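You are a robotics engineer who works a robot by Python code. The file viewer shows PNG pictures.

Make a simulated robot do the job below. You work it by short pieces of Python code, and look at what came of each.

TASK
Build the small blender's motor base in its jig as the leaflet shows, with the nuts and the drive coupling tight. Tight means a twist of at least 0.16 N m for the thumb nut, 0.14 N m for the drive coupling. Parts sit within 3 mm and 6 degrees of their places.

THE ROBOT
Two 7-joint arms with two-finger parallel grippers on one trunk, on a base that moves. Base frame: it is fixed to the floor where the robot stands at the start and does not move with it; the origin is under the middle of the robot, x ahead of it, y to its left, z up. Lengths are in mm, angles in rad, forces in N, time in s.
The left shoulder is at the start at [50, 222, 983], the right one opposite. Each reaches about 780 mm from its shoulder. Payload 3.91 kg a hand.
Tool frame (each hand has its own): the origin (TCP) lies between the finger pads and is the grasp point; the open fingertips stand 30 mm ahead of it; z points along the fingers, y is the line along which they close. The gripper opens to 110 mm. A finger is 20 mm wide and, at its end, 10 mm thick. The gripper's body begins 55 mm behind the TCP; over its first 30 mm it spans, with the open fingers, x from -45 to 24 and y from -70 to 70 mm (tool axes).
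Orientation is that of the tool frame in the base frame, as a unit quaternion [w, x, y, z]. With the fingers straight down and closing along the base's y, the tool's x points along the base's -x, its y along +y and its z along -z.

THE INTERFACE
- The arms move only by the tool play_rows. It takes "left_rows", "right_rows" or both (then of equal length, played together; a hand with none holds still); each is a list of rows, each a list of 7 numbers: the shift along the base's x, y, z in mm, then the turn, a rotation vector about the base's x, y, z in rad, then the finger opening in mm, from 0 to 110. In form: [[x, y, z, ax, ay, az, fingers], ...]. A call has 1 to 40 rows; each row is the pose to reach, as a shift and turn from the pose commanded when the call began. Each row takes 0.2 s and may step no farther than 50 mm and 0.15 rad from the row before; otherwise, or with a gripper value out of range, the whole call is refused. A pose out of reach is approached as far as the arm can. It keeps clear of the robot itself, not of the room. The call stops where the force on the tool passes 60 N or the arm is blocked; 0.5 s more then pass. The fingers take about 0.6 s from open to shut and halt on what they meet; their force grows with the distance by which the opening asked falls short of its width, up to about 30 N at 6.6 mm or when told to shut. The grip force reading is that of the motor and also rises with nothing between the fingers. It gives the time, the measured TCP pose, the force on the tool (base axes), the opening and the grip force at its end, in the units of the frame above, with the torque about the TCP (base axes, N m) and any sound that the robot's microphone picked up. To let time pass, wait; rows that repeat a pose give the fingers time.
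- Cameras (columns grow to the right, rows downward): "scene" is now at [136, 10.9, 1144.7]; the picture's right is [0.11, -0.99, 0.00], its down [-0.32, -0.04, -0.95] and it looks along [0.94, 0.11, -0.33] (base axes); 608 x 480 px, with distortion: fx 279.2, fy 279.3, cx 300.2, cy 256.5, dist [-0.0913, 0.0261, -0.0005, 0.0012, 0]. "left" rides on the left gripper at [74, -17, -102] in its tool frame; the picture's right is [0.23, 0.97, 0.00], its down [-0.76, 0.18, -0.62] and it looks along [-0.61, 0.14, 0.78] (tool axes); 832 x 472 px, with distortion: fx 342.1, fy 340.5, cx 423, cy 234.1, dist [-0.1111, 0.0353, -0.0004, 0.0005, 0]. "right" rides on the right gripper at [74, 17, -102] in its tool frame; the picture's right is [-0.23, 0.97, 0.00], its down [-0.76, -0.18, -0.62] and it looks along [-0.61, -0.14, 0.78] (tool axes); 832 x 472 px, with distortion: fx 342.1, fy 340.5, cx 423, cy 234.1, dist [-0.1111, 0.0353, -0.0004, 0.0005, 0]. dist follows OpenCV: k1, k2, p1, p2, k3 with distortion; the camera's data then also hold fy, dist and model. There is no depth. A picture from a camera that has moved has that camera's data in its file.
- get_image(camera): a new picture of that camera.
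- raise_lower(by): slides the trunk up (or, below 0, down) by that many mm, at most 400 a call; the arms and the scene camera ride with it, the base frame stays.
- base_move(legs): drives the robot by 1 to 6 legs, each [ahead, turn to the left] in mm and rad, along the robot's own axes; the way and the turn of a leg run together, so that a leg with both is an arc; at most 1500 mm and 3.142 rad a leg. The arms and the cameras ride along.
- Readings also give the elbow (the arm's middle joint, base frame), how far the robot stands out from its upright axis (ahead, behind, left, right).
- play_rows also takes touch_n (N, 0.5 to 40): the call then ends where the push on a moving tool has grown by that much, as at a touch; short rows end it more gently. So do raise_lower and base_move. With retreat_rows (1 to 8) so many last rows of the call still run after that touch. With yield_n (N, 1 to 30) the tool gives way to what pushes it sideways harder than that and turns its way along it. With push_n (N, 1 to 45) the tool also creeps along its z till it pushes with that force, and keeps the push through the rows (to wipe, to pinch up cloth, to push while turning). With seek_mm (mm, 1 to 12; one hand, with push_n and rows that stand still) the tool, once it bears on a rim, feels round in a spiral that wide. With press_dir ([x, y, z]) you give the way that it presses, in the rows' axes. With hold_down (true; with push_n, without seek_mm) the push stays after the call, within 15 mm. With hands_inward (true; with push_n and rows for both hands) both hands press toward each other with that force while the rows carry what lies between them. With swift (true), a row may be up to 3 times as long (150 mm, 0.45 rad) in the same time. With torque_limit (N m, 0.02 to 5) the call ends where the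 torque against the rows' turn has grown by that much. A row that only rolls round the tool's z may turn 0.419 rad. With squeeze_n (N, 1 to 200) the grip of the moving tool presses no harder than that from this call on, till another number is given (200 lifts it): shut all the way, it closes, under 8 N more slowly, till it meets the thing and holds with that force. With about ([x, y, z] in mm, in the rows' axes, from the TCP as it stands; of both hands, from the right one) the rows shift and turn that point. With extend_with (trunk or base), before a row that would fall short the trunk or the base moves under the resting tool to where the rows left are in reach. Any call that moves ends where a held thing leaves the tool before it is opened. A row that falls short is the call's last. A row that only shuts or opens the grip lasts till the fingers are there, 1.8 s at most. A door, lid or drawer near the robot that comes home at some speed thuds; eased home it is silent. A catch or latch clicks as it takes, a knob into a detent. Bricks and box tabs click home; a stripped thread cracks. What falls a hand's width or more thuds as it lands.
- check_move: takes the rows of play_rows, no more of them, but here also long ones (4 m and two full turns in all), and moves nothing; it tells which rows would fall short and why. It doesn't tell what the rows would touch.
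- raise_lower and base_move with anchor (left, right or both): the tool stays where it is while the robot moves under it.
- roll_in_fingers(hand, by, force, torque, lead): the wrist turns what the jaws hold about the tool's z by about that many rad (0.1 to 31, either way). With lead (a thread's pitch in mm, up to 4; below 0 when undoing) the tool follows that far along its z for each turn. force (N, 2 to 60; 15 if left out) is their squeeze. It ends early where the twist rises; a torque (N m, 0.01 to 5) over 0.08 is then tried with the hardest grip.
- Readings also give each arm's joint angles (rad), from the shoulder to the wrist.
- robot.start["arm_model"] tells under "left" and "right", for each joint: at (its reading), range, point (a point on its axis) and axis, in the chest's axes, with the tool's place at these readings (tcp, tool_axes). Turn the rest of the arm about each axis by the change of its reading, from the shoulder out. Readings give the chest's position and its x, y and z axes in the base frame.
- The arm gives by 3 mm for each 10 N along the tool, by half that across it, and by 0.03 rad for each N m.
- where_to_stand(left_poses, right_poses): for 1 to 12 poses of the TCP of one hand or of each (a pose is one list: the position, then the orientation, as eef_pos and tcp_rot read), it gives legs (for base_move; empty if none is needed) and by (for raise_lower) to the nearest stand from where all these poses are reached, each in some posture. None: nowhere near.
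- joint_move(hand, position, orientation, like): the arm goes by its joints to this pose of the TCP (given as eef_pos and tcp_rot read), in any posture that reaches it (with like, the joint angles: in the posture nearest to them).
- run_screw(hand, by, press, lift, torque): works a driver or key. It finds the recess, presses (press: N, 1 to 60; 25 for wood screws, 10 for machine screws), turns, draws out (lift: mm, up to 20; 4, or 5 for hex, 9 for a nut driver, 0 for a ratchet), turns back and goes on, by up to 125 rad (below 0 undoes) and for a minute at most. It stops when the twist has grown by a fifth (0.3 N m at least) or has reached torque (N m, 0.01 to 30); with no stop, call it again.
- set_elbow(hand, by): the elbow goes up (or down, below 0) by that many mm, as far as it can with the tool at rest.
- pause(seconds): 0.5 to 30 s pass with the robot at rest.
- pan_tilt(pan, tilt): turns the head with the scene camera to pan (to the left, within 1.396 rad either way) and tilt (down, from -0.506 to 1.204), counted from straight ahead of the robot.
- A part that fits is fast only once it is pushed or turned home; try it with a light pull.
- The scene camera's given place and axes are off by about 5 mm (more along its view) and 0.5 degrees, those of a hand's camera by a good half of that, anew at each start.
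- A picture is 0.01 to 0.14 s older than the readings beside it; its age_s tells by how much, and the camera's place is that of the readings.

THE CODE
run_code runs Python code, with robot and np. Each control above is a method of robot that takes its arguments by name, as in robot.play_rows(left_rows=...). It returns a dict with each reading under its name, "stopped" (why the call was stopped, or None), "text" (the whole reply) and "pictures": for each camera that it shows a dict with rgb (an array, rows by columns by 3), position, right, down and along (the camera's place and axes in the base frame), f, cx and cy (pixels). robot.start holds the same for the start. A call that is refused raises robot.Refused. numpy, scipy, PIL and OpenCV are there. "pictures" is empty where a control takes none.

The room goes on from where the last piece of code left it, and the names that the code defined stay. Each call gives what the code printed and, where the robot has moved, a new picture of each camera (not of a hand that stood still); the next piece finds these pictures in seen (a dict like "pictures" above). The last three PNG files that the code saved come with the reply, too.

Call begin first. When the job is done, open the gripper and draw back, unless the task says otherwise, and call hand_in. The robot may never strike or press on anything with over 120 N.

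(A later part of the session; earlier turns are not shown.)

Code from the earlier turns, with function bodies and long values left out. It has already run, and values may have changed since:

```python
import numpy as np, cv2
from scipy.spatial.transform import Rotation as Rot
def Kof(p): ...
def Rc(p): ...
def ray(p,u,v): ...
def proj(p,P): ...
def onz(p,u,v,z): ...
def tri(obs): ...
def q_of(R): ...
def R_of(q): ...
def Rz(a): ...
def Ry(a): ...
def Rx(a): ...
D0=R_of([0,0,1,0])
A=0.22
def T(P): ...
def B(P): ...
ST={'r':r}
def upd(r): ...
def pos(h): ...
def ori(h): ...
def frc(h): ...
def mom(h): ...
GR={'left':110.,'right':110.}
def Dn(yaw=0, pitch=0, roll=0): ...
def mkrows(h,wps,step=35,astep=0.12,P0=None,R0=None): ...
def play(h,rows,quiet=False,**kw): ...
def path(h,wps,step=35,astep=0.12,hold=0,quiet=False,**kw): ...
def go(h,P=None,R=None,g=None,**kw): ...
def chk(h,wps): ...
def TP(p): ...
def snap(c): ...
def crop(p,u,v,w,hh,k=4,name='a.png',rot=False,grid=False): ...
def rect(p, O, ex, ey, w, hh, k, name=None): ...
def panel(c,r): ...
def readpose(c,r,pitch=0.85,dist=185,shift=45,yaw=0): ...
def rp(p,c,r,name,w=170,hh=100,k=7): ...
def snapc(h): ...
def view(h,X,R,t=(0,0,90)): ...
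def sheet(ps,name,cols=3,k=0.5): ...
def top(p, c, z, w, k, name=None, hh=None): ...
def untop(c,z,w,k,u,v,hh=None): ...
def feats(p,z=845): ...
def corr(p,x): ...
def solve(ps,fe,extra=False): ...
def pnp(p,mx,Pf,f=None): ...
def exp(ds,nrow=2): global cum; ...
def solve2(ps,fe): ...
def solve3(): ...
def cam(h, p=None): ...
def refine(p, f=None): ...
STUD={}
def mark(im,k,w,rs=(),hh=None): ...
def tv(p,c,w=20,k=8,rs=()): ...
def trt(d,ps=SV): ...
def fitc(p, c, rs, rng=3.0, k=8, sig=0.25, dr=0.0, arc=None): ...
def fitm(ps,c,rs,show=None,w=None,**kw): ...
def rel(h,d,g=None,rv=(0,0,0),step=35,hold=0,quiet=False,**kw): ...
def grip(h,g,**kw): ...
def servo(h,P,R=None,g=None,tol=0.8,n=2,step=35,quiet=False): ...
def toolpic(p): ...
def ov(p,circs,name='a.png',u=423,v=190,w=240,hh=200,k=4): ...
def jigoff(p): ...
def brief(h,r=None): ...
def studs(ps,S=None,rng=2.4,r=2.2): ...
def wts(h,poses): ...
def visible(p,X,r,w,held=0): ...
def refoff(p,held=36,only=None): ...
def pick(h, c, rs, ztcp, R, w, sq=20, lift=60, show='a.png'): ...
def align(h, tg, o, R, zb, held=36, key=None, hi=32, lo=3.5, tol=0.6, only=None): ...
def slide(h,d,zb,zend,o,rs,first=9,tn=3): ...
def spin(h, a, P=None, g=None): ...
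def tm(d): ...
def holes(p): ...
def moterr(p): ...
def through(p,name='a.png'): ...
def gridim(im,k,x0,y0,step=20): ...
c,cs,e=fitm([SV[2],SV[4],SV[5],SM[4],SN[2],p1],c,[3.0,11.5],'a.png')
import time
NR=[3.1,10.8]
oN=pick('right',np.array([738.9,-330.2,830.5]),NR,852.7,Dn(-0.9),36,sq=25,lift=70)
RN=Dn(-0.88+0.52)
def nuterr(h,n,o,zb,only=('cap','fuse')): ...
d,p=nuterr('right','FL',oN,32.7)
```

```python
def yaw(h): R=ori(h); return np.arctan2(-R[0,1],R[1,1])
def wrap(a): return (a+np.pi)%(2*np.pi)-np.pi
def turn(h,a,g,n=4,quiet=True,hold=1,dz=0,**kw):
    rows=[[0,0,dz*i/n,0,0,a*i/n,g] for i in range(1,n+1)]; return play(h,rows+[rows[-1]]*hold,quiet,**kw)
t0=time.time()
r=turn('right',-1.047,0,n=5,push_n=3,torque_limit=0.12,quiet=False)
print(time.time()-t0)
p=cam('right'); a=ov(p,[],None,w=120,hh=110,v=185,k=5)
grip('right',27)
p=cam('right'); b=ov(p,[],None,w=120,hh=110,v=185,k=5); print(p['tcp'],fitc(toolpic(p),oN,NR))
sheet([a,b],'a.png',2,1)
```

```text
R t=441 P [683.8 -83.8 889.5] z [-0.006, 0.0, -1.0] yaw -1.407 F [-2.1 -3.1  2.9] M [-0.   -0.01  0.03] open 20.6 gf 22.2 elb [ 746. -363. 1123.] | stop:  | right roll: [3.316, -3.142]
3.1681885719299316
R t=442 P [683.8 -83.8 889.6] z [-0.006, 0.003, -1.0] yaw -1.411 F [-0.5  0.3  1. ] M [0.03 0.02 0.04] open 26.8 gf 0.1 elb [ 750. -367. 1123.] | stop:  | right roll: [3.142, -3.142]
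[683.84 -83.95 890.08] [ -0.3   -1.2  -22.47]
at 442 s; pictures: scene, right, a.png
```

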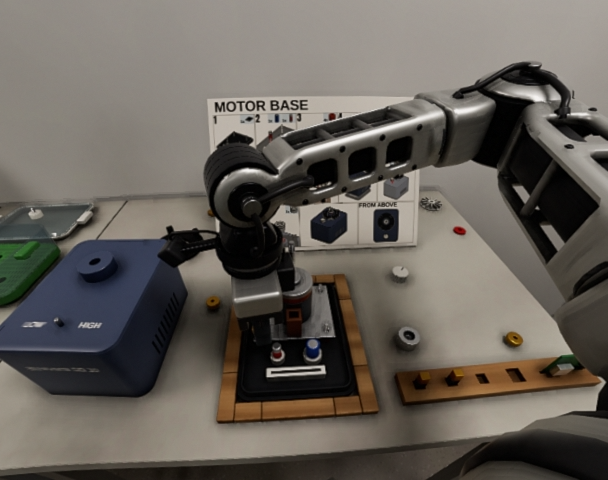

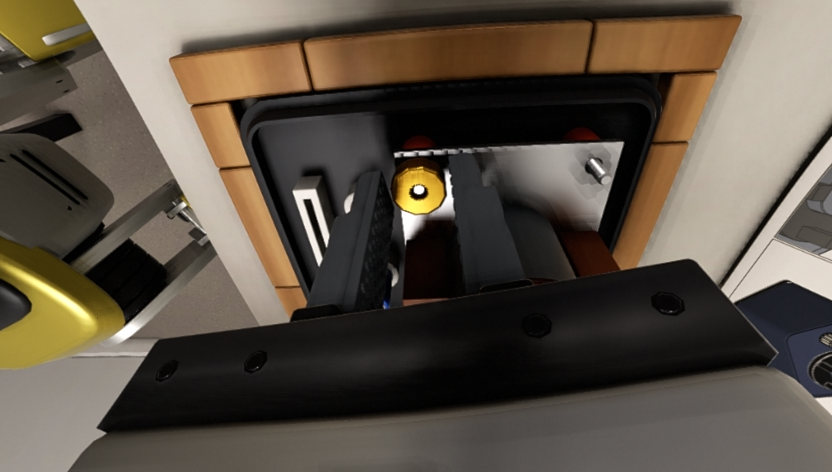

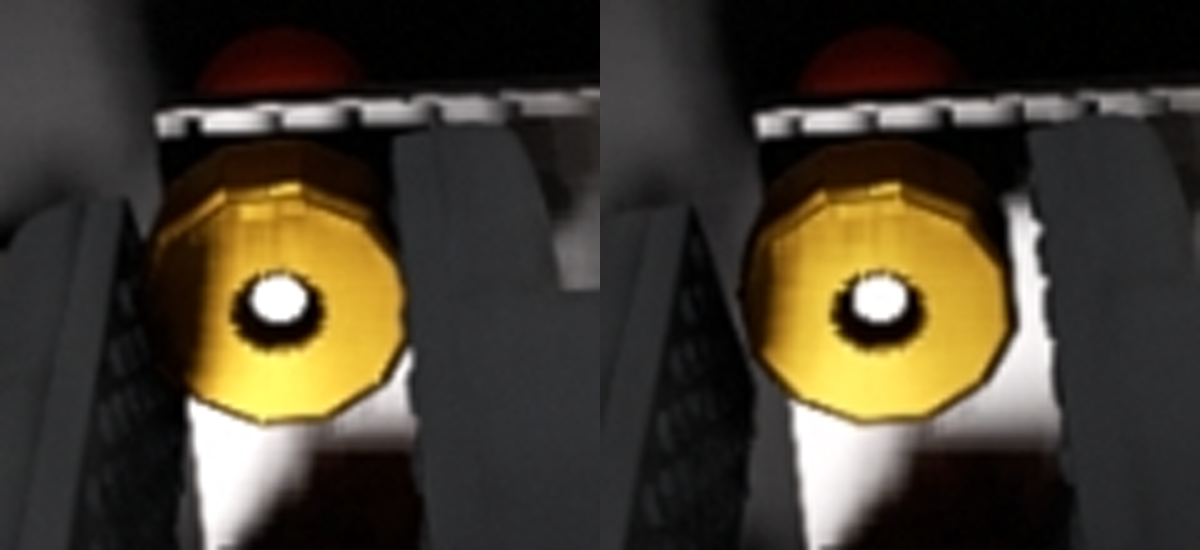

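```python
def centre(h,ztop,rs,zrel,tol=0.6,n=2):
    for i in range(n+1):
        p=cam(h); q=toolpic(p); o=fitc(q,[0,YB[h],ztop-p['tcp'][2]],rs,rng=2.4)-[0,YB[h],0]
        dz=ztop+zrel-p['tcp'][2]
        if (np.hypot(*o[:2])<tol and abs(dz)<1.3) or i==n: break
        rel(h,p['Rt']@D0.T@np.array([o[0],o[1],0])*0.8+[0,0,dz*0.6],hold=1,quiet=True)
    return o,p
YB={'right':-0.5,'left':0.0}
def back(h,y0,g):
    R=Dn(y0); rv=Rot.from_matrix(R@ori(h).T).as_rotvec(); a=rv[2]; t=B(Rot.from_matrix(Rz(-a)@R@ori(h).T).as_rotvec())
    n=int(max(1,np.ceil(abs(a)/0.36))); rows=[[0,0,0,0,0,float(a*i/n),g] for i in range(1,n+1)]
    play(h,rows+[rows[-1]],quiet=True)
    er=Rot.from_matrix(R@ori(h).T).as_rotvec()
    if np.hypot(*er[:2])>0.01: rel(h,[0,0,0],rv=er*0.7,hold=1,quiet=True)
def strokes(h,y0,ztop,N,a=-1.047,w=27,rs=NR,zrel=20.3,tl=0.1,sq=25,push=2.5):
    for i in range(N):
        back(h,y0,w); o,p=centre(h,ztop,rs,zrel)
        grip(h,0,squeeze_n=sq,quiet=True); f0=frc(h); z0=pos(h)[2]; op=ST['r'][h+'_opening']
        r=turn(h,a,0,n=5,push_n=push,torque_limit=tl,hold=2)
        print(i,'off',o[:2],'open',op,'F0',f0.round(1),'z %.1f->%.1f'%(z0,pos(h)[2]),'turned %.2f'%wrap(yaw(h)-y0),'F',frc(h).round(1),'Mz %.2f'%mom(h)[2],(r['stopped'] or '')[:90],[l for l in r['text'].split('\n') if 'heard' in l])
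        ztop+=0.5*np.clip(pos(h)[2]-zrel-ztop,-1.0,0.3)
        if r['stopped']: return ztop,True
        grip(h,w,quiet=True)
    return ztop,False
t0=time.time()
zt_,done=strokes('right',-0.36,869.4,6); print(zt_,time.time()-t0)
p=cam('right'); ov(p,[],'a.png',w=120,hh=110,v=185,k=5);
```

```text
0 off [-0.2  0.2] open 21.6 F0 [ 0.1 -0.1 -0.3] z 887.8->887.6 turned -1.05 F [ 0.1 -0.6  3. ] Mz 0.06  []
1 off [ 0.3 -0.8] open 21.6 F0 [-0.7 -0.9  0.9] z 890.6->889.4 turned -1.04 F [-2.5 -2.9  2.2] Mz -0.02  []
2 off [-0.2 -0.3] open 20.8 F0 [ 0.6 -2.8  0. ] z 889.0->888.0 turned -1.04 F [-2.  -3.3  2. ] Mz 0.06  []
3 off [-0.4  0.2] open 22.1 F0 [-0.9  0.5  0.7] z 888.4->887.5 turned -1.06 F [-0.4 -2.7  4.3] Mz -0.01  []
4 off [-0.3  0.1] open 21.7 F0 [ 1.1 -0.4  0.3] z 887.2->887.0 turned -1.05 F [-2.6 -3.2  3. ] Mz 0.04  []
5 off [0.2 0. ] open 20.6 F0 [ 0.2 -0.5  0.2] z 888.1->888.2 turned -1.05 F [-3.6 -0.2  2.5] Mz 0.04  []
867.65 87.26352620124817
at 474 s; pictures: scene, right, a.png
```

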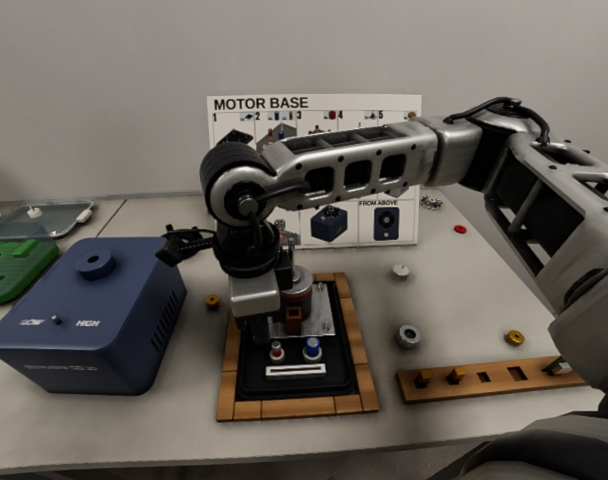

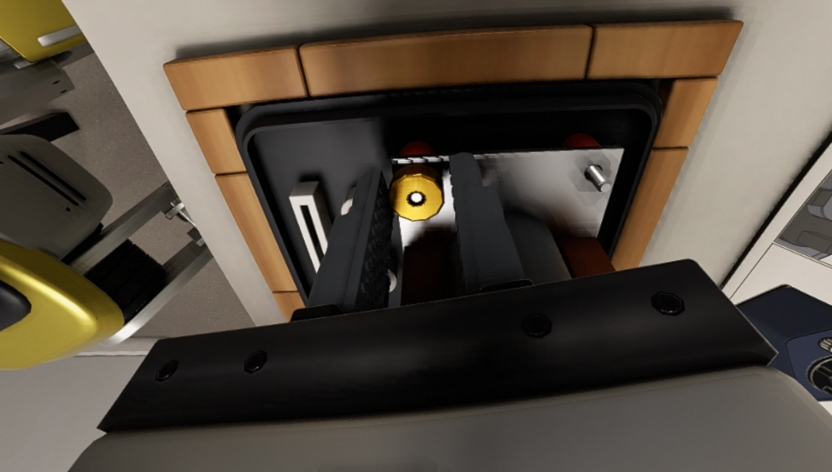

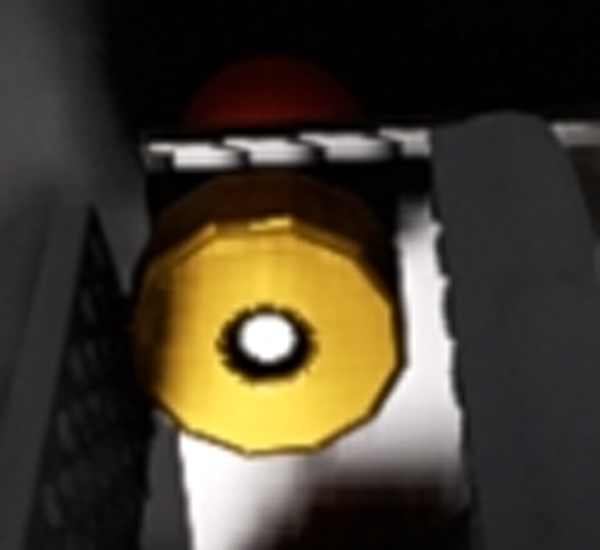

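```python
def strokes(h,y0,ztop,N,a=-1.047,w=27,rs=NR,zrel=20.6,tl=0.1,sq=25,push=2.5,pitch=1.0,zmin=865.3):
    for i in range(N):
        back(h,y0,w); o,p=centre(h,ztop,rs,zrel,tol=0.7,n=1)
        grip(h,0,squeeze_n=sq,quiet=True); f0=frc(h); z0=pos(h)[2]; op=ST['r'][h+'_opening']
        r=turn(h,a,0,n=5,push_n=push,torque_limit=tl,hold=2)
        print(i,'off',o[:2],'open',op,'F0',f0.round(1),'z %.1f->%.1f'%(z0,pos(h)[2]),'turned %.2f'%wrap(yaw(h)-y0),'F',frc(h).round(1),'Mz %.2f'%mom(h)[2],(r['stopped'] or '')[:110],[l for l in r['text'].split('\n') if 'heard' in l])
        ztop=max(zmin,ztop-pitch*abs(a)/6.283)
        if r['stopped'] or abs(mom(h)[2])>0.12: return ztop,True
        grip(h,w,quiet=True)
    return ztop,False
zt_,done=strokes('right',-0.36,868.4,14); print(zt_,done)
p=cam('right'); ov(p,[],'a.png',w=120,hh=110,v=185,k=5);
```

```text
0 off [ 0.  -0.1] open 21.9 F0 [ 0.6  1.  -1. ] z 888.5->888.3 turned -1.05 F [ 0.2 -0.3  3.1] Mz 0.02  []
1 off [-0.5 -0.1] open 21.6 F0 [ 0.3 -0.9  0.6] z 887.2->886.6 turned -1.05 F [ 0.2 -0.9  2.8] Mz 0.02  []
2 off [0.1 0. ] open 20.4 F0 [-0.2  0.3  0.3] z 886.6->886.5 turned -1.04 F [-0.1 -1.   2.7] Mz 0.04  []
3 off [ 1.5 -0.5] open 21.9 F0 [-2.4 -0.6  0.6] z 887.3->887.1 turned -1.04 F [0.  2.8 3. ] Mz -0.02  []
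4 off [-0.2  0. ] open 21.9 F0 [-0.2 -0.8 -0.5] z 886.4->886.3 turned -1.05 F [-0.1  0.   2.8] Mz 0.03  []
5 off [ 0.  -0.3] open 20.7 F0 [0.  0.2 0.2] z 888.0->887.0 turned -1.05 F [-1.  -2.6  2.4] Mz 0.05  []
6 off [ 0.3 -0.4] open 21.8 F0 [ 0.2 -0.2  0.4] z 887.4->886.8 turned -1.04 F [ 0.  -0.7  3.5] Mz 0.00  []
7 off [ 0.4 -0.2] open 21.7 F0 [-0.5 -3.5 -0.9] z 886.7->886.5 turned -1.04 F [-0.1 -3.3  1.4] Mz 0.02  []
8 off [-0.8  0.4] open 20.5 F0 [-1.   0.9 -0.1] z 886.0->886.3 turned -1.05 F [-0.7 -3.3  3.4] Mz 0.04  []
9 off [-0.4 -0.1] open 21.8 F0 [-0.4 -0.3  0.8] z 886.0->886.9 turned -1.05 F [-2.4 -0.4  4. ] Mz 0.00  []
10 off [0.4 0.1] open 21.6 F0 [0.4 2.9 0.1] z 886.5->886.3 turned -1.05 F [-0.9 -0.2  2.3] Mz -0.03  []
11 off [-0.5  0.4] open 20.5 F0 [0.4 0.2 0.1] z 887.0->886.5 turned -1.04 F [-2.5 -2.8  2.9] Mz 0.01  []
12 off [-0.3  0.3] open 21.9 F0 [ 0.2  0.3 -0.5] z 885.9->885.7 turned -1.05 F [ 1.  -0.3  3. ] Mz 0.02  []
13 off [-0.2  0.3] open 21.7 F0 [-0.3  0.3  0.4] z 886.7->886.5 turned -1.05 F [-0.3 -0.4  2.8] Mz -0.03  []
866.0670380391529 False
at 543 s; pictures: scene, a.png
```

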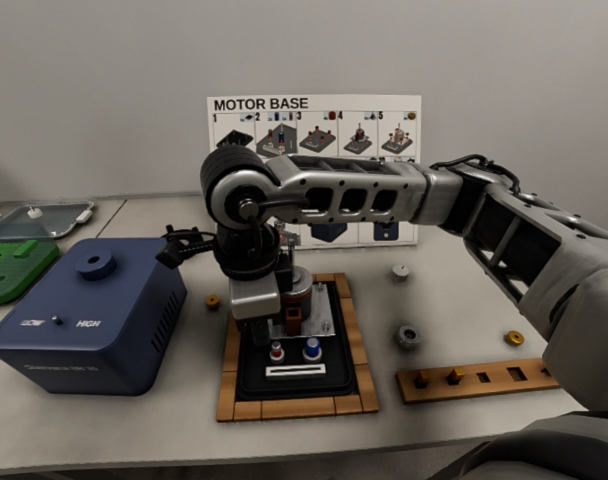

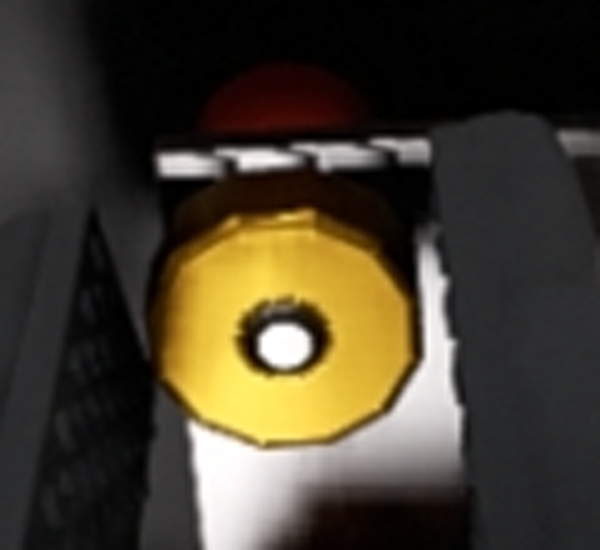

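```python
zt_,done=strokes('right',-0.36,zt_,10); print(zt_,done); brief('right')
p=cam('right'); ov(p,[],'a.png',w=120,hh=110,v=185,k=5);
```

```text
0 off [0.9 0.2] open 20.6 F0 [-0.5 -0.6  0. ] z 887.4->887.2 turned -1.05 F [-0.2  0.4  2.2] Mz 0.02  []
1 off [0.8 0.2] open 22.0 F0 [-0.3 -0.2  0.2] z 886.0->885.8 turned -1.05 F [ 2.8 -0.1  2.3] Mz 0.04  []
2 off [0.1 0. ] open 21.5 F0 [-0.5 -0.5 -0.2] z 885.7->885.6 turned -1.03 F [-0.6 -0.3  0.3] Mz -0.05 stopped in row 6 (right hand): the torque grew by the amount asked; the commanded pose is now the measured one []
865.5671176189713 True
R t=558 P [683.5 -81.6 885.6] z [0.003, -0.003, -1.0] yaw -1.395 F [-0.6 -0.3  0.3] M [-0.02 -0.03 -0.05] open 21.4 gf 23.3 elb [ 748. -357. 1023.] | stop: stopped in row 6 (right hand): the torque grew by the amount asked | right roll: [2.793, -3.142]
at 558 s; pictures: scene, right, a.png
```

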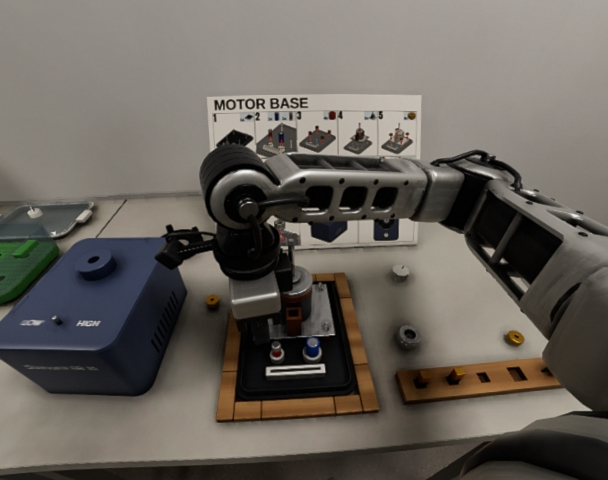

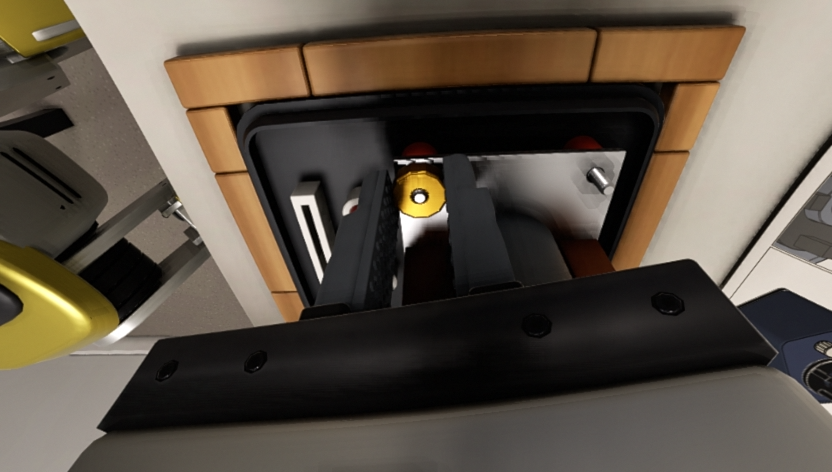

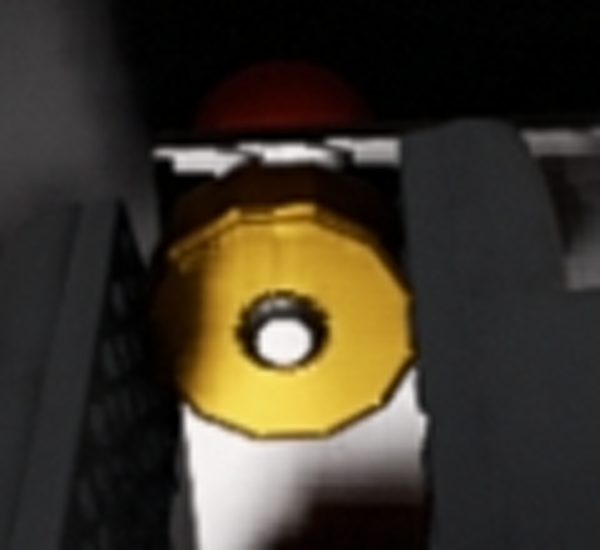

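```python
grip('right',27,quiet=True)
def elbow_up(h,z=1130):
    d=z-ST['r'][h+'_elbow'][2]
    if d>25: r=upd(robot.set_elbow(hand=h,by=float(d))); print('elbow',T(r[h+'_elbow']).round(),r['stopped'])
def mz(h,n=3):
    return np.mean([mom(h)[2]]+[T(upd(robot.pause(seconds=0.5))[h+'_moment'])[2] for i in range(n-1)])
def tighten(h,y0,ztop,target,rs=NR,zrel=20.6,w=27,da=-0.03,maxa=1.0):
    back(h,y0,w); o,p=centre(h,ztop,rs,zrel,tol=0.6,n=2)
    grip(h,0,squeeze_n=200,quiet=True); m0=mz(h); ya=yaw(h); print('start',o[:2],ST['r'][h+'_opening'],'Mz0 %.3f'%m0); log=[]
    cum=0
    while abs(cum)<maxa:
        turn(h,da,0,n=1,hold=2); cum+=da; m=mom(h)[2]
        if abs(m)>target-0.06: m=mz(h,4)
        log.append((round(cum,2),round(wrap(yaw(h)-ya),3),round(m,3)))
        if 'heard' in ST['r']['text'] or ST['r']['stopped']: brief(h)
        if abs(m)>=target: break
    print(log); brief(h); return abs(m)>=target
back('right',-0.36,27); elbow_up('right')
ok=tighten('right',-0.36,865.4,0.22)
```

```text
elbow [ 746. -359. 1123.] None
start [0.3 0.1] 20.3 Mz0 -0.020
[(-0.03, np.float64(-0.026), np.float64(0.1)), (-0.06, np.float64(-0.052), np.float64(0.12)), (-0.09, np.float64(-0.082), np.float64(0.13)), (-0.12, np.float64(-0.116), np.float64(0.07)), (-0.15, np.float64(-0.143), np.float64(0.09)), (-0.18, np.float64(-0.175), np.float64(0.05)), (-0.21, np.float64(-0.207), np.float64(0.09)), (-0.24, np.float64(-0.232), np.float64(0.08)), (-0.27, np.float64(-0.269), np.float64(0.08)), (-0.3, np.float64(-0.293), np.float64(0.14)), (-0.33, np.float64(-0.324), np.float64(0.12)), (-0.36, np.float64(-0.357), np.float64(0.08)), (-0.39, np.float64(-0.386), np.float64(0.15)), (-0.42, np.float64(-0.411), np.float64(0.15)), (-0.45, np.float64(-0.448), np.float64(0.08)), (-0.48, np.float64(-0.471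), np.float64(0.15)), (-0.51, np.float64(-0.508), np.float64(0.06)), (-0.54, np.float64(-0.533), np.float64(0.16)), (-0.57, np.float64(-0.566), np.float64(0.09)), (-0.6, np.float64(-0.592), np.float64(0.12)), (-0.63, np.float64(-0.625), np.float64(0.12)), (-0.66, np.float64(-0.652), np.float64(0.16)), (-0.69, np.float64(-0.686), np.float64(0.09)), (-0.72, np.float64(-0.716), np.float64(0.092)), (-0.75, np.float64(-0.745), np.float64(0.06)), (-0.78, np.float64(-0.771), np.float64(0.16)), (-0.81, np.float64(-0.805), np.float64(0.11)), (-0.84, np.float64(-0.834), np.float64(0.13)), (-0.87, np.float64(-0.868), np.float64(0.13)), (-0.9, np.float64(-0.896), np.float64(0.098)), (-0.93, np.float64(-0.924), np.float64(0.08)), (-0.96, np.float64(-0.954), np.float64(0.15)), (-0.99, np.float64(-0.985), np.float64(0.11)), (-1.02, np.float64(-1.014), np.float64(0.13))]
R t=590 P [683.2 -80.8 885.4] z [-0.001, -0.001, -1.0] yaw -1.378 F [0.5 0.2 0.1] M [0.02 0.02 0.13] open 20.7 gf 30.7 elb [ 747. -359. 1135.] | stop:  | right roll: [3.316, -2.967]
at 590 s; pictures: scene
```

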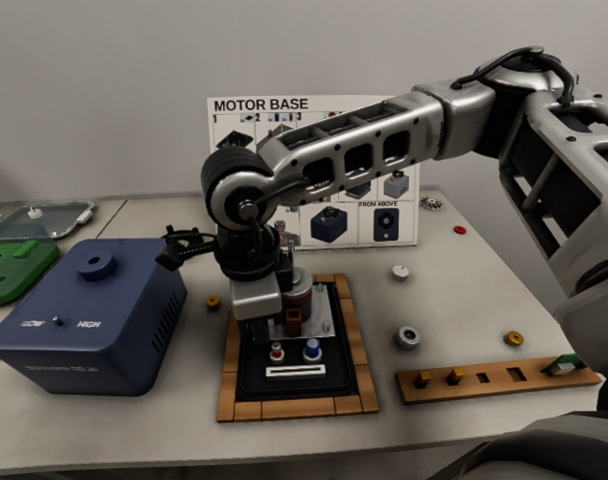

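```python
def facet(p,zrel=20.4,R_=10.9,nf=12):
    q=toolpic(p); o=fitc(q,[0,YB[p['hand']],-zrel],NR,rng=2); return tv(q,o,30,8,())
grip('right',27,quiet=True); back('right',-0.36,27); o,p=centre('right',865.3,NR,20.6)
grip('right',0,squeeze_n=200); ims=[facet(cam('right'))]; ya=yaw('right')
for i in range(9):
    turn('right',-0.1,0,n=3,hold=0); m=mom('right')[2]; print(round(wrap(yaw('right')-ya),3),ST['r']['right_opening'],round(m,3),round(mz('right',3),3),frc('right').round(1),[l for l in ST['r']['text'].split('\n') if 'heard' in l])
    ims.append(facet(cam('right')))
    if m>0.24: break
sheet(ims,'a.png',5,1)
```

```text
R t=593 P [685.4 -81.4 886.6] z [-0.002, -0.001, -1.0] yaw -0.362 F [0.1 0.1 0.4] M [0.   0.   0.04] open 21.6 gf 29.7 elb [ 747. -361. 1125.] | stop:  | right roll: [4.189, -2.094]
-0.096 20.6 0.03 0.02 [-0.2 -3.2  0.1] []
-0.202 20.9 0.1 0.063 [0.  1.  2.4] []
-0.297 20.4 0.19 0.113 [0.1 0.5 0.4] []
-0.39 20.4 0.22 0.12 [-1.1 -0.8  0.4] []
-0.492 20.4 0.25 0.16 [0.9 0.2 2.6] []
at 602 s; pictures: scene, right, a.png
```

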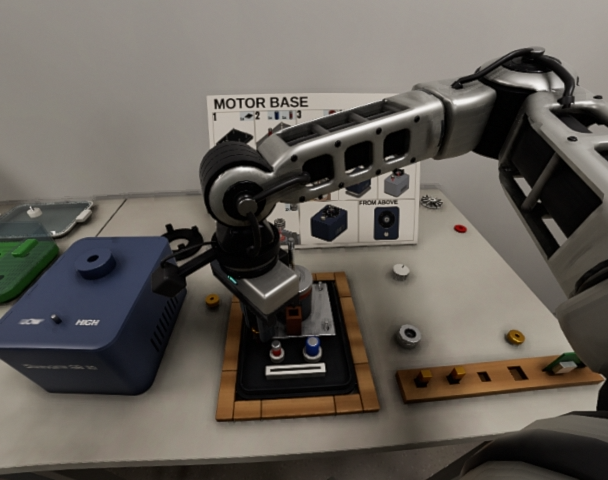

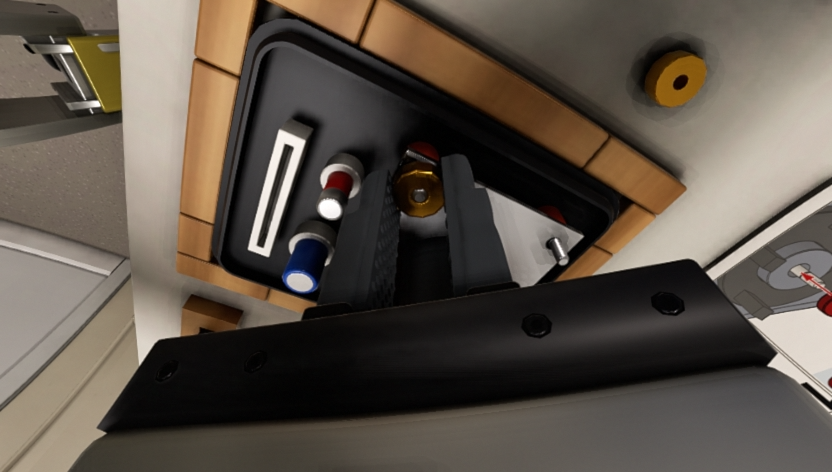

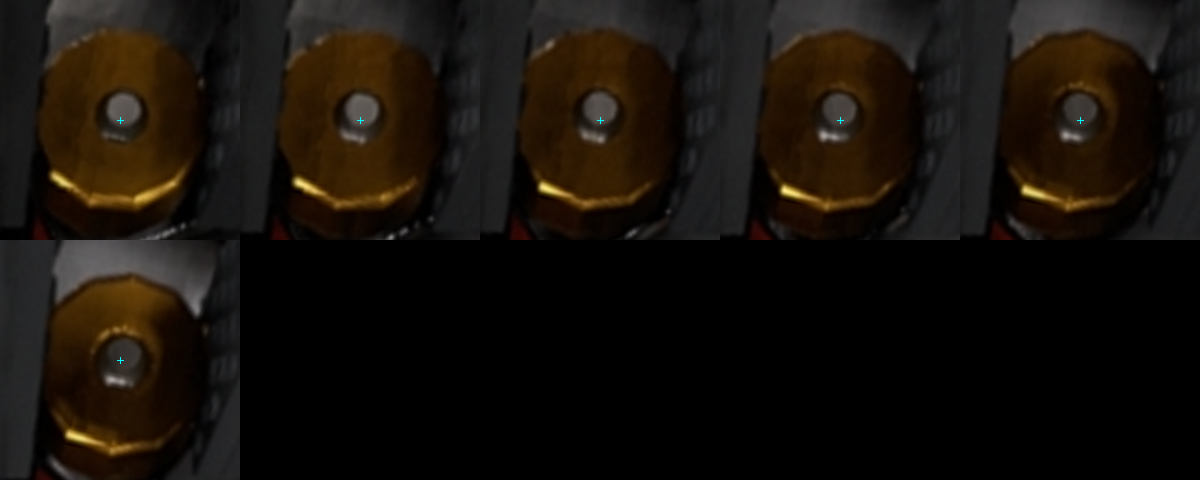

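```python
ims=[]
for i in range(5):
    turn('right',-0.1,0,n=3,hold=0); m=mom('right')[2]; ms=[T(upd(robot.pause(seconds=0.5))['right_moment'])[2] for j in range(3)]
    print(round(wrap(yaw('right')-ya),3),ST['r']['right_opening'],round(m,3),np.round(ms,2),frc('right').round(1),[l for l in ST['r']['text'].split('\n') if 'heard' in l])
    ims.append(facet(cam('right')))
    if m>0.32: break
sheet(ims,'a.png',5,1)
```

```text
-0.599 20.4 0.24 [0.12 0.09 0.07] [-0.2 -0.6  2.4] []
-0.701 20.4 0.24 [0.1  0.06 0.11] [-0.3 -1.   3.2] []
-0.799 20.4 0.27 [0.2  0.12 0.03] [-0.8 -2.4  2.5] []
-0.901 20.4 0.3 [0.11 0.09 0.06] [-0.9 -0.7  3. ] []
-1.001 20.4 0.17 [0.12 0.06 0.04] [-0.3 -0.1  0.2] []
at 614 s; pictures: scene, right, a.png
```

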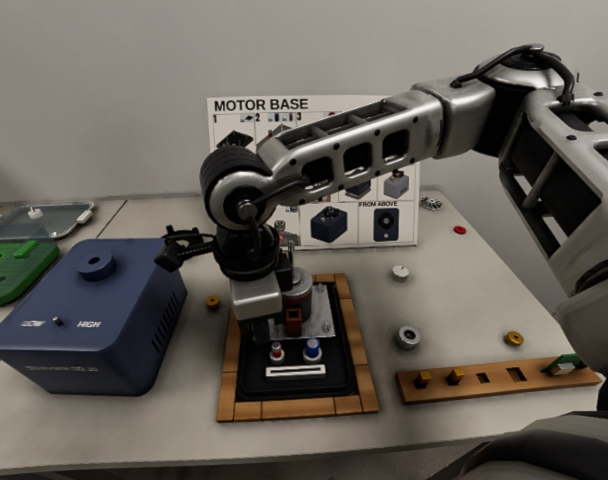

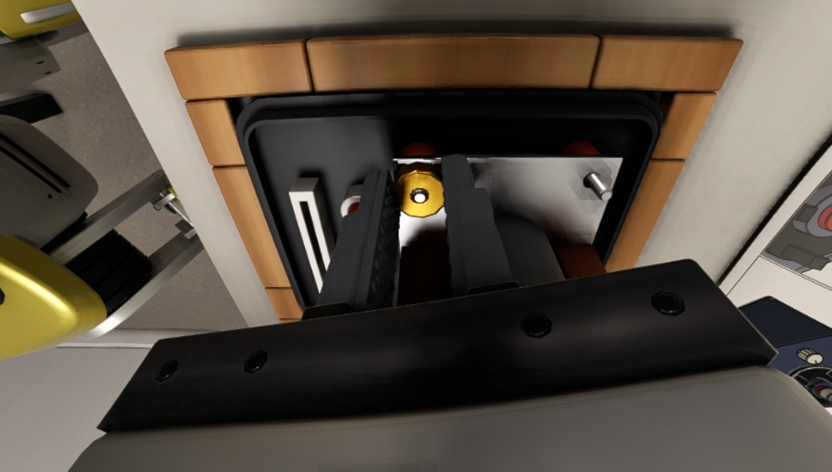

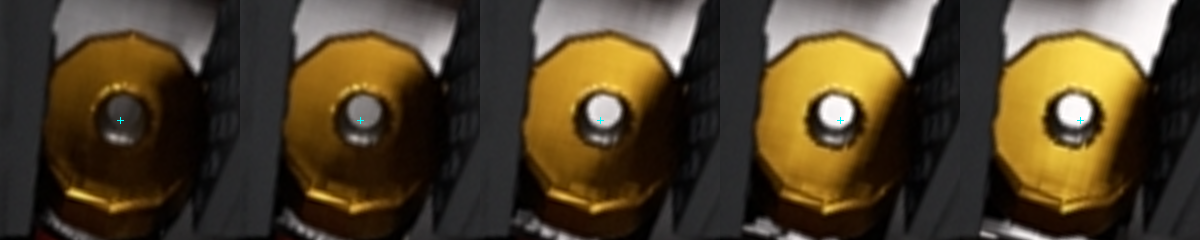

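```python
print(mz('right',3)); yb=yaw('right')
r=turn('right',-0.15,0,n=8,hold=0,torque_limit=0.18,quiet=False); print(wrap(yaw('right')-yb))
```

```text
0.05666666666666667
R t=616 P [683.8 -81.5 885.9] z [-0.0, -0.006, -1.0] yaw -1.370 F [-0.6 -0.5 -0.4] M [-0.   -0.01 -0.08] open 20.4 gf 30.2 elb [ 748. -357. 1133.] | stop: stopped in row 3 (right hand): the torque grew by the amount asked | right roll: [2.967, -2.967]
-0.007218725403195236
at 616 s; pictures: scene
```

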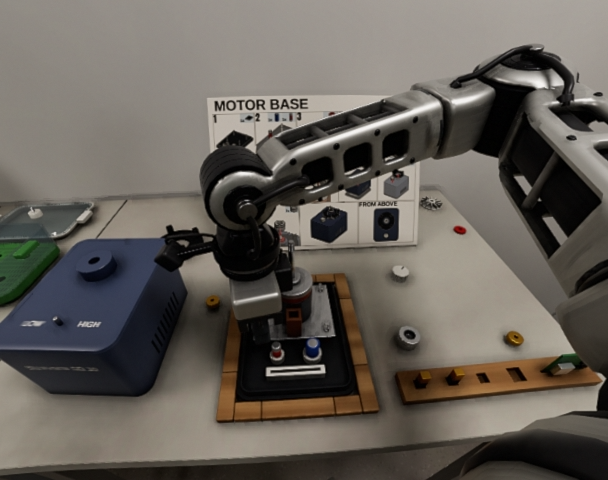

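```python
grip('right',28,quiet=True); back('right',-0.88,28); rel('right',[0,0,160],step=12,quiet=True)
go('right',[660,-400,1045],Dn(-0.9),36,quiet=True)
go('right',[660,-467,960],Dn(-1.2),36,quiet=True)
p1=servo('right',[660,-467,900],Dn(-1.2),36,tol=1.2)
c=fitc(p1,[660,-467,832.5],NR,rng=4); print(c)
oN=pick('right',c,NR,853,Dn(-1.2),34,sq=25,lift=80)
```

```text
Traceback (most recent call last):
  File "code83", line 5, in <module>
    p1=servo('right',[660,-467,900],Dn(-1.2),36,tol=1.2)
  File "code32", line 8, in servo
    play(h,[[*map(float,B(e*0.65)),*map(float,B(er*(0.6 if np.linalg.norm(er)>0.008 else 0))),GR[h]]]*2,quiet=True)
    ~~~~^^^^^^^^^^^^^^^^^^^^^^^^^^^^^^^^^^^^^^^^^^^^^^^^^^^^^^^^^^^^^^^^^^^^^^^^^^^^^^^^^^^^^^^^^^^^^^^^^^^^^^^^^^^
  File "code7", line 32, in play
    r=upd(robot.play_rows(**{h+'_rows':rows},**kw)); GR[h]=rows[-1][6]
          ~~~~~~~~~~~~~~~^^^^^^^^^^^^^^^^^^^^^^^^^
Refused: row 1 steps farther than a row can; nothing moved
at 625 s; pictures: scene, right
```

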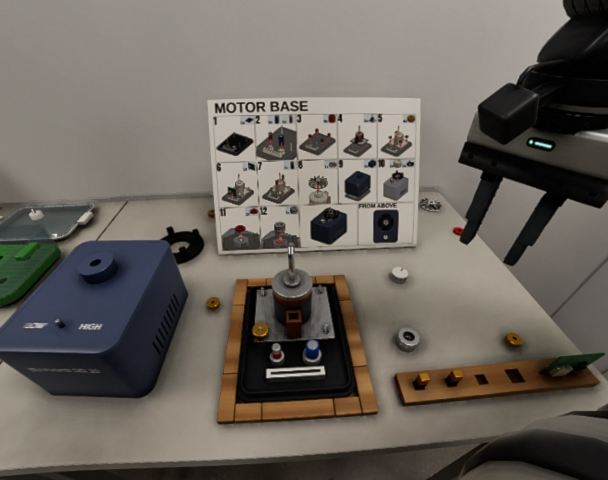

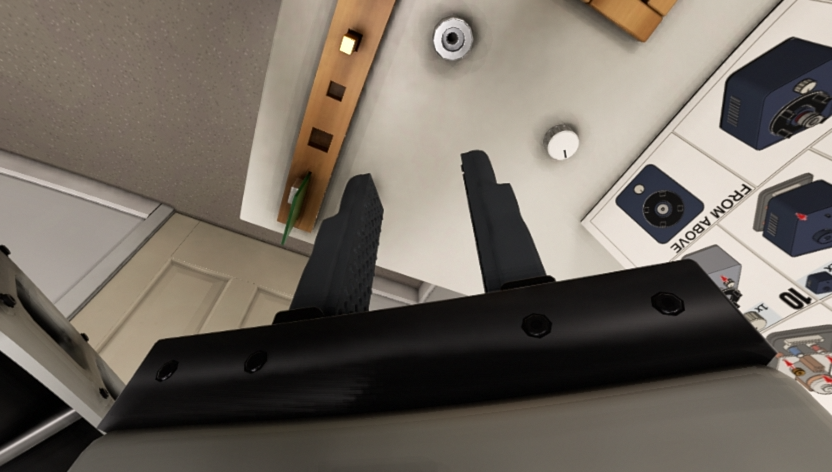

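```python
brief('right'); print(ST['r']['right_joint angles'])
chk('right',[([660,-467,900],Dn(-1.2))])
```

```text
R t=625 P [ 665.5 -337.4 1040.8] z [-0.002, 0.001, -1.0] yaw -0.897 F [-0.5 -0.4 -0.7] M [-0.01  0.03 -0.02] open 36.5 gf 0.0 elb [ 590. -582. 1096.] | stop:  | right hand out of reach, approached as far as the arm can: row 1 (row 1: joint 1, 6 at its end (1 is at the shoulder); short by 31.0 mm and 0.052 rad) ; right roll: [3.84, -2.094]
[2.904, 1.531, -2.208, 2.356, -1.011, 2.011, -0.916]
right hand would fall short: row 1, 2, 3, 4 (row 1: joint 1, 6 at its end (1 is at the shoulder); short by 46.0 mm and 0.07 rad; another posture of the arm reaches the last pose; with extend_with the robot looks for a place from which the rows are in reach)
at 625 s; pictures: scene
```

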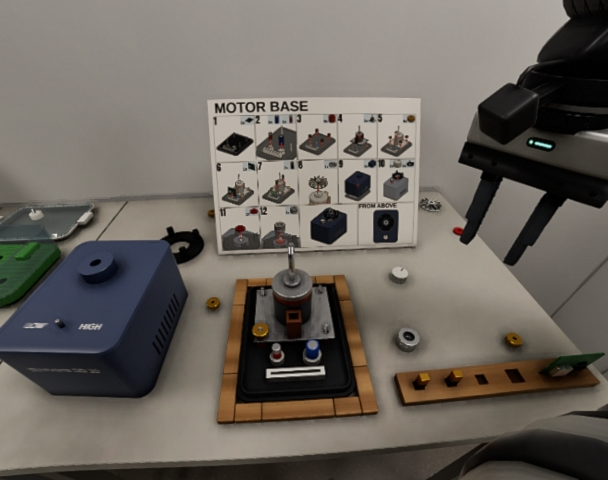

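```python
class Short(Exception): pass
def play(h,rows,quiet=False,**kw):
    r=upd(robot.play_rows(**{h+'_rows':rows},**kw)); GR[h]=rows[-1][6]
    if 'out of reach' in r['text'] or (r['stopped'] and not kw): brief(h,r); raise Short()
    if not quiet: brief(h,r)
    return r
def turnbase(hd):
    r=upd(robot.base_move(legs=[[0,float(A+hd-ST['r']['robot x, y, heading'][2])]])); print(r['stopped'],r['robot x, y, heading'],T(r['chest position'])); brief('right');brief('left')
turnbase(0); upd(robot.pan_tilt(pan=-0.1,tilt=0.7))
go('right',[660,-467,960],Dn(-1.2),36)
p1=servo('right',[660,-467,900],Dn(-1.2),36,tol=1.2)
c=fitc(p1,[660,-467,832.5],NR,rng=4); print(c)
oN=pick('right',c,NR,853,Dn(-1.2),34,sq=25,lift=80)
```

```text
None [349.9, -51.4, 0.234] [ 327.95 -128.57 1074.1 ]
R t=626 P [ 565.2 -446.6 1040.9] z [0.0, 0.0, -1.0] yaw -1.281 F [-0.5  0.4  0.5] M [0.02 0.01 0.01] open 36.5 gf 0.1 elb [ 402. -647. 1098.] | stop:  | 
L t=626 P [ 614.2  173.6 1129.7] z [0.006, -0.005, -1.0] yaw 0.022 F [-0.3 -0.4  0.3] M [-0.01 -0.03  0.01] open 109.9 gf 0.1 elb [ 439.  362. 1191.] | stop:  | 
R t=629 P [ 661.3 -467.3  961. ] z [-0.006, -0.0, -1.0] yaw -1.201 F [ 0.2 -0.7 -0.6] M [-0.04 -0.03  0.01] open 36.5 gf 0.0 elb [ 435. -641. 1113.] | stop:  | right roll: [4.189, -1.745]
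right at [ 659.53 -466.23  901.26] err [-0.47  0.77  1.26] rot [-2. -4. -2.] it 0 stop None
[ 660.9 -467.3  832.5]
  off [  0.29   0.7  -18.73] 1.774000889089848
  off [  0.45   0.18 -20.64] -0.13855137893256142
R t=634 P [ 660.5 -468.5  853.3] z [0.004, -0.001, -1.0] yaw -1.198 F [ 0.1 -0.5 -0.4] M [-0.02 -0.04  0.  ] open 21.6 gf 23.9 elb [ 435. -643. 1082.] | stop:  | right roll: [4.189, -1.745]
R t=636 P [ 659.7 -467.4  934.5] z [0.004, -0.001, -1.0] yaw -1.198 F [-0.1 -0.4 -0.9] M [-0.   -0.01  0.02] open 21.6 gf 24.0 elb [ 430. -644. 1092.] | stop:  | right roll: [4.189, -1.745]
  in hand [  0.1   -0.4  -20.68]
at 636 s; pictures: scene, right, left, a.png
```

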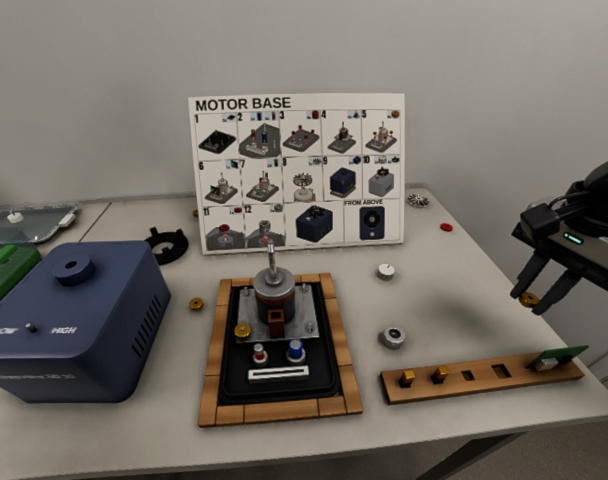

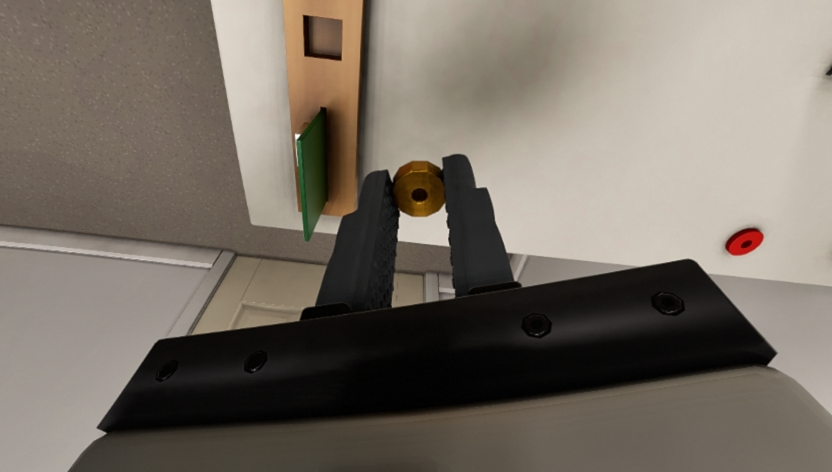

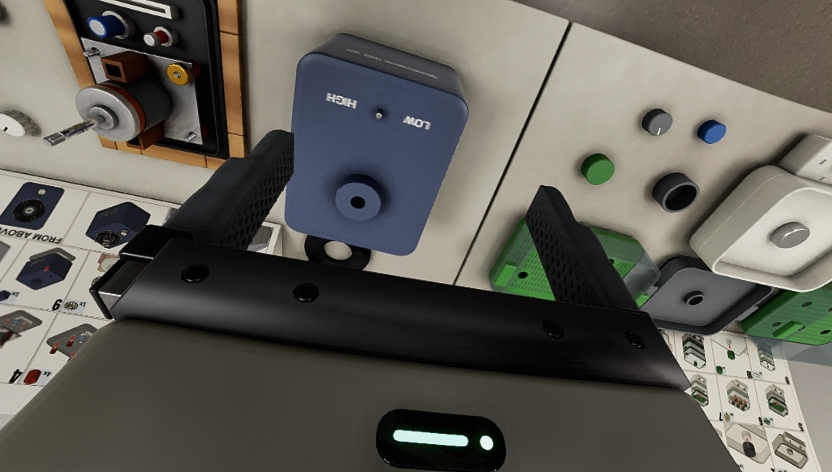

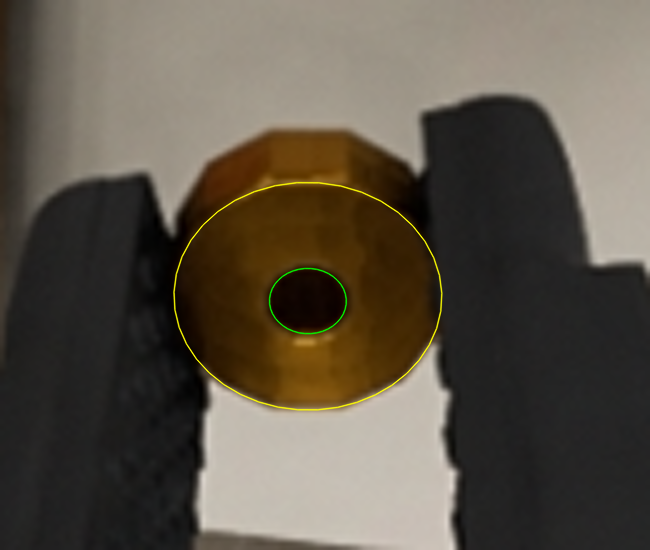

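```python
def nut_on(h,n,o,y0):
    R=Dn(y0); zb=12.2-o[2]; off=R@D0.T@np.array([o[0],o[1],0])
    go(h,[*(STUD[n]-off)[:2],1045],R,quiet=True); elbow_up(h)
    r=go(h,[*(STUD[n]-off)[:2],867.6+zb+36],R,step=8,touch_n=4,hold=1,quiet=True)
    if r['stopped']: brief(h); return
    p=cam(h); c=fitc(p,STUD[n],[2.0,3.0],rng=2); d=(c-p['tcp']-off)[:2]; print('stud seen',c-STUD[n],'d',d)
    sheet([tv(p,c,20,20,(2.0,))],'b.png',1,1)
    t=p['tcp'][:2]+d; t=0.7*t+0.3*(STUD[n]-off)[:2]
    servo(h,[*t,867.6+zb+4],R,step=6,n=1)
    r=rel(h,[0,0,-19],step=1,touch_n=2.5); b=pos(h)[2]-zb; print('bottom',b)
    if b>859:
        r=play(h,[[0,0,0,0,0,0,0]]*3,push_n=6,seek_mm=2.5); b=pos(h)[2]-zb; print('bottom',b)
    return b
go('right',[680,-400,1045],Dn(-1.4),quiet=True)
b=nut_on('right','BL',oN,-1.74)
```

```text
stud seen [0.4 0.1 0. ] d [-1.14  1.54]
right at [759.36 -81.42 904.47] err [-1.13  0.33 -0.01] rot [-3. -0. -1.] it 1 stop None
R t=650 P [758.9 -81.9 889.3] z [-0.001, -0.003, -1.0] yaw -1.743 F [0.  0.  0.6] M [0.01 0.03 0.01] open 21.1 gf 23.4 elb [ 660. -337. 1174.] | stop: stopped in row 16 (right hand): the force on the tool changed by as much as was asked | right roll: [3.491, -2.967]
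bottom 856.4225012630684
at 650 s; pictures: scene, right, b.png
```

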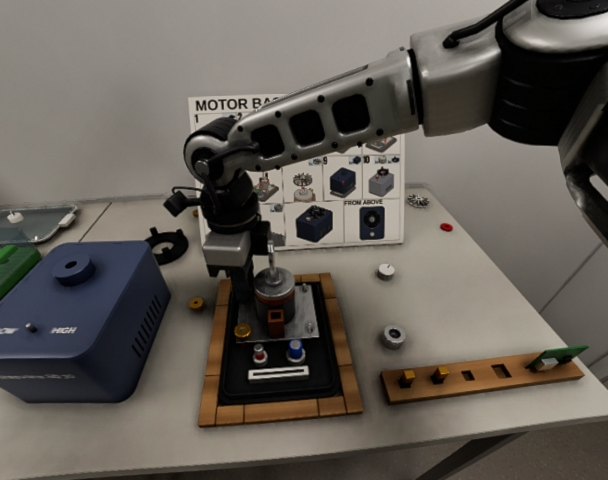

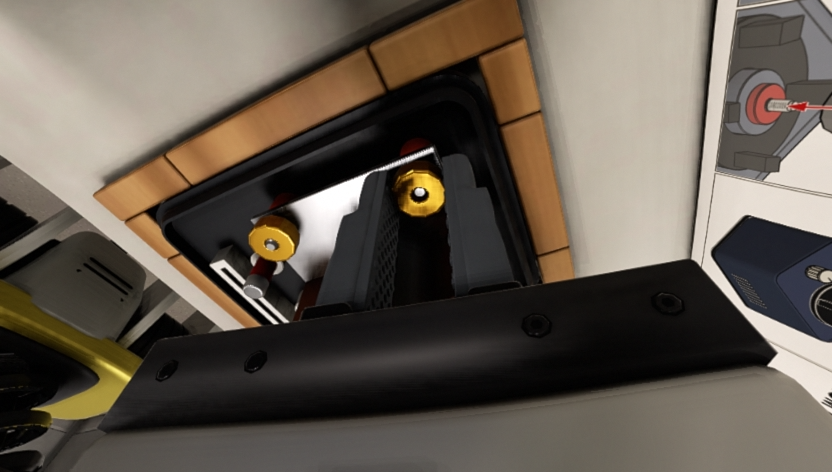

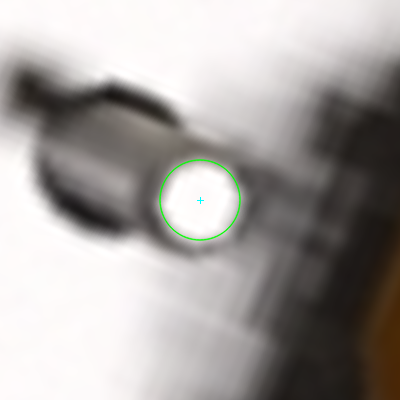

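```python
def strokes(h,y0,ztop,N,a=-1.047,w=27.5,rs=NR,zrel=20.6,tl=0.1,sq=25,push=2.5,pitch=1.0,zmin=865.3,ez=1130):
    for i in range(N):
        back(h,y0,w)
        if ST['r'][h+'_elbow'][2]<ez-50: elbow_up(h,ez)
        o,p=centre(h,ztop,rs,zrel,tol=0.7,n=1)
        grip(h,0,squeeze_n=sq,quiet=True); f0=frc(h); z0=pos(h)[2]; op=ST['r'][h+'_opening']
        r=turn(h,a,0,n=5,push_n=push,torque_limit=tl,hold=2)
        print(i,'off',o[:2],op,'z %.1f->%.1f'%(z0,pos(h)[2]),'a %.2f'%wrap(yaw(h)-y0),'F',frc(h).round(0),'Mz %.2f'%mom(h)[2],(r['stopped'] or '')[:70],*[l for l in r['text'].split('\n') if 'heard' in l])
        ztop=max(zmin,ztop-pitch*abs(a)/6.283)
        grip(h,w,quiet=True)
        if r['stopped'] : return ztop,True
    return ztop,False
r=turn('right',-1.047,0,n=5,push_n=3,torque_limit=0.12,quiet=False); grip('right',27.5,quiet=True)
zt_,done=strokes('right',-1.74,869.2,28); print(zt_,done)
p=cam('right'); ov(p,[],'a.png',w=120,hh=110,v=185,k=5);
```

```text
R t=652 P [758.7 -81.5 889.1] z [-0.004, -0.004, -1.0] yaw -2.792 F [ 0.1 -0.8  1.4] M [-0.06  0.03 -0.02] open 21.1 gf 23.3 elb [ 647. -320. 1191.] | stop:  | right roll: [2.443, -4.014]
0 off [0.  0.1] 21.3 z 888.6->888.4 a -1.05 F [1. 1. 3.] Mz -0.03 
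1 off [ 0.3 -0.2] 21.9 z 888.2->888.0 a -1.04 F [0. 0. 3.] Mz 0.03 
2 off [-1.1 -0.1] 20.8 z 889.1->888.9 a -1.05 F [0. 0. 3.] Mz 0.01 
3 off [0.4 1.2] 21.5 z 888.4->888.2 a -1.05 F [-0. -0.  3.] Mz 0.03 
4 off [ 0.3 -0.3] 22.1 z 888.6->888.4 a -1.05 F [0. 0. 3.] Mz 0.00 
5 off [0.4 1.7] 20.8 z 888.2->888.0 a -1.05 F [ 2. -1.  2.] Mz 0.04 
6 off [0.2 1.5] 21.8 z 887.3->887.1 a -1.05 F [0. 0. 3.] Mz 0.04 
7 off [-0.2  1.3] 22.0 z 887.5->887.3 a -1.05 F [ 1. -0.  3.] Mz 0.02 
8 off [0.3 0.3] 20.5 z 886.8->886.6 a -1.05 F [ 0. -1.  3.] Mz 0.01 
9 off [-0.1  1.6] 21.8 z 886.6->885.3 a -1.05 F [ 1. -1.  3.] Mz 0.01 
10 off [-0.3  0.8] 21.6 z 888.2->887.7 a -1.05 F [-2.  0.  3.] Mz 0.00 
11 off [-1.7 -0.8] 20.7 z 887.0->887.6 a -1.04 F [-5.  2.  3.] Mz 0.02 
12 off [ 0.2 -0.8] 21.7 z 888.0->887.8 a -1.05 F [-0.  1.  2.] Mz 0.01 
13 off [-0.7 -1.2] 21.8 z 886.7->886.5 a -1.04 F [-3.  2.  4.] Mz 0.00 
14 off [-0.7  0.2] 20.7 z 885.3->885.1 a -1.05 F [1. 0. 3.] Mz -0.03 
15 off [-0.3  0.3] 21.7 z 886.0->885.8 a -1.04 F [ 0. -0.  2.] Mz 0.04 
16 off [-0.3  0.2] 21.6 z 886.5->886.3 a -1.05 F [-0.  1.  3.] Mz 0.01 
17 off [0.1 0. ] 20.6 z 885.0->884.8 a -1.05 F [ 1. -1.  6.] Mz 0.01 
18 off [-0.1 -1.4] 21.6 z 885.8->885.6 a -1.05 F [ 1. -0.  4.] Mz 0.04 
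19 off [ 0.  -0.3] 21.7 z 885.8->885.6 a -1.05 F [0. 1. 3.] Mz 0.02 
20 off [-0.6  0. ] 20.6 z 884.8->884.7 a -1.05 F [-3. -0.  2.] Mz 0.04 
21 off [ 0.  -1.4] 21.9 z 886.1->885.9 a -1.05 F [-3.  0.  2.] Mz -0.02 
22 off [0.  0.4] 21.5 z 886.3->885.8 a -1.03 F [0. 1. 0.] Mz -0.07 stopped in row 6 (right hand): the torque grew by the amount asked; th
865.3672767786084 True
at 768 s; pictures: scene, right, a.png
```

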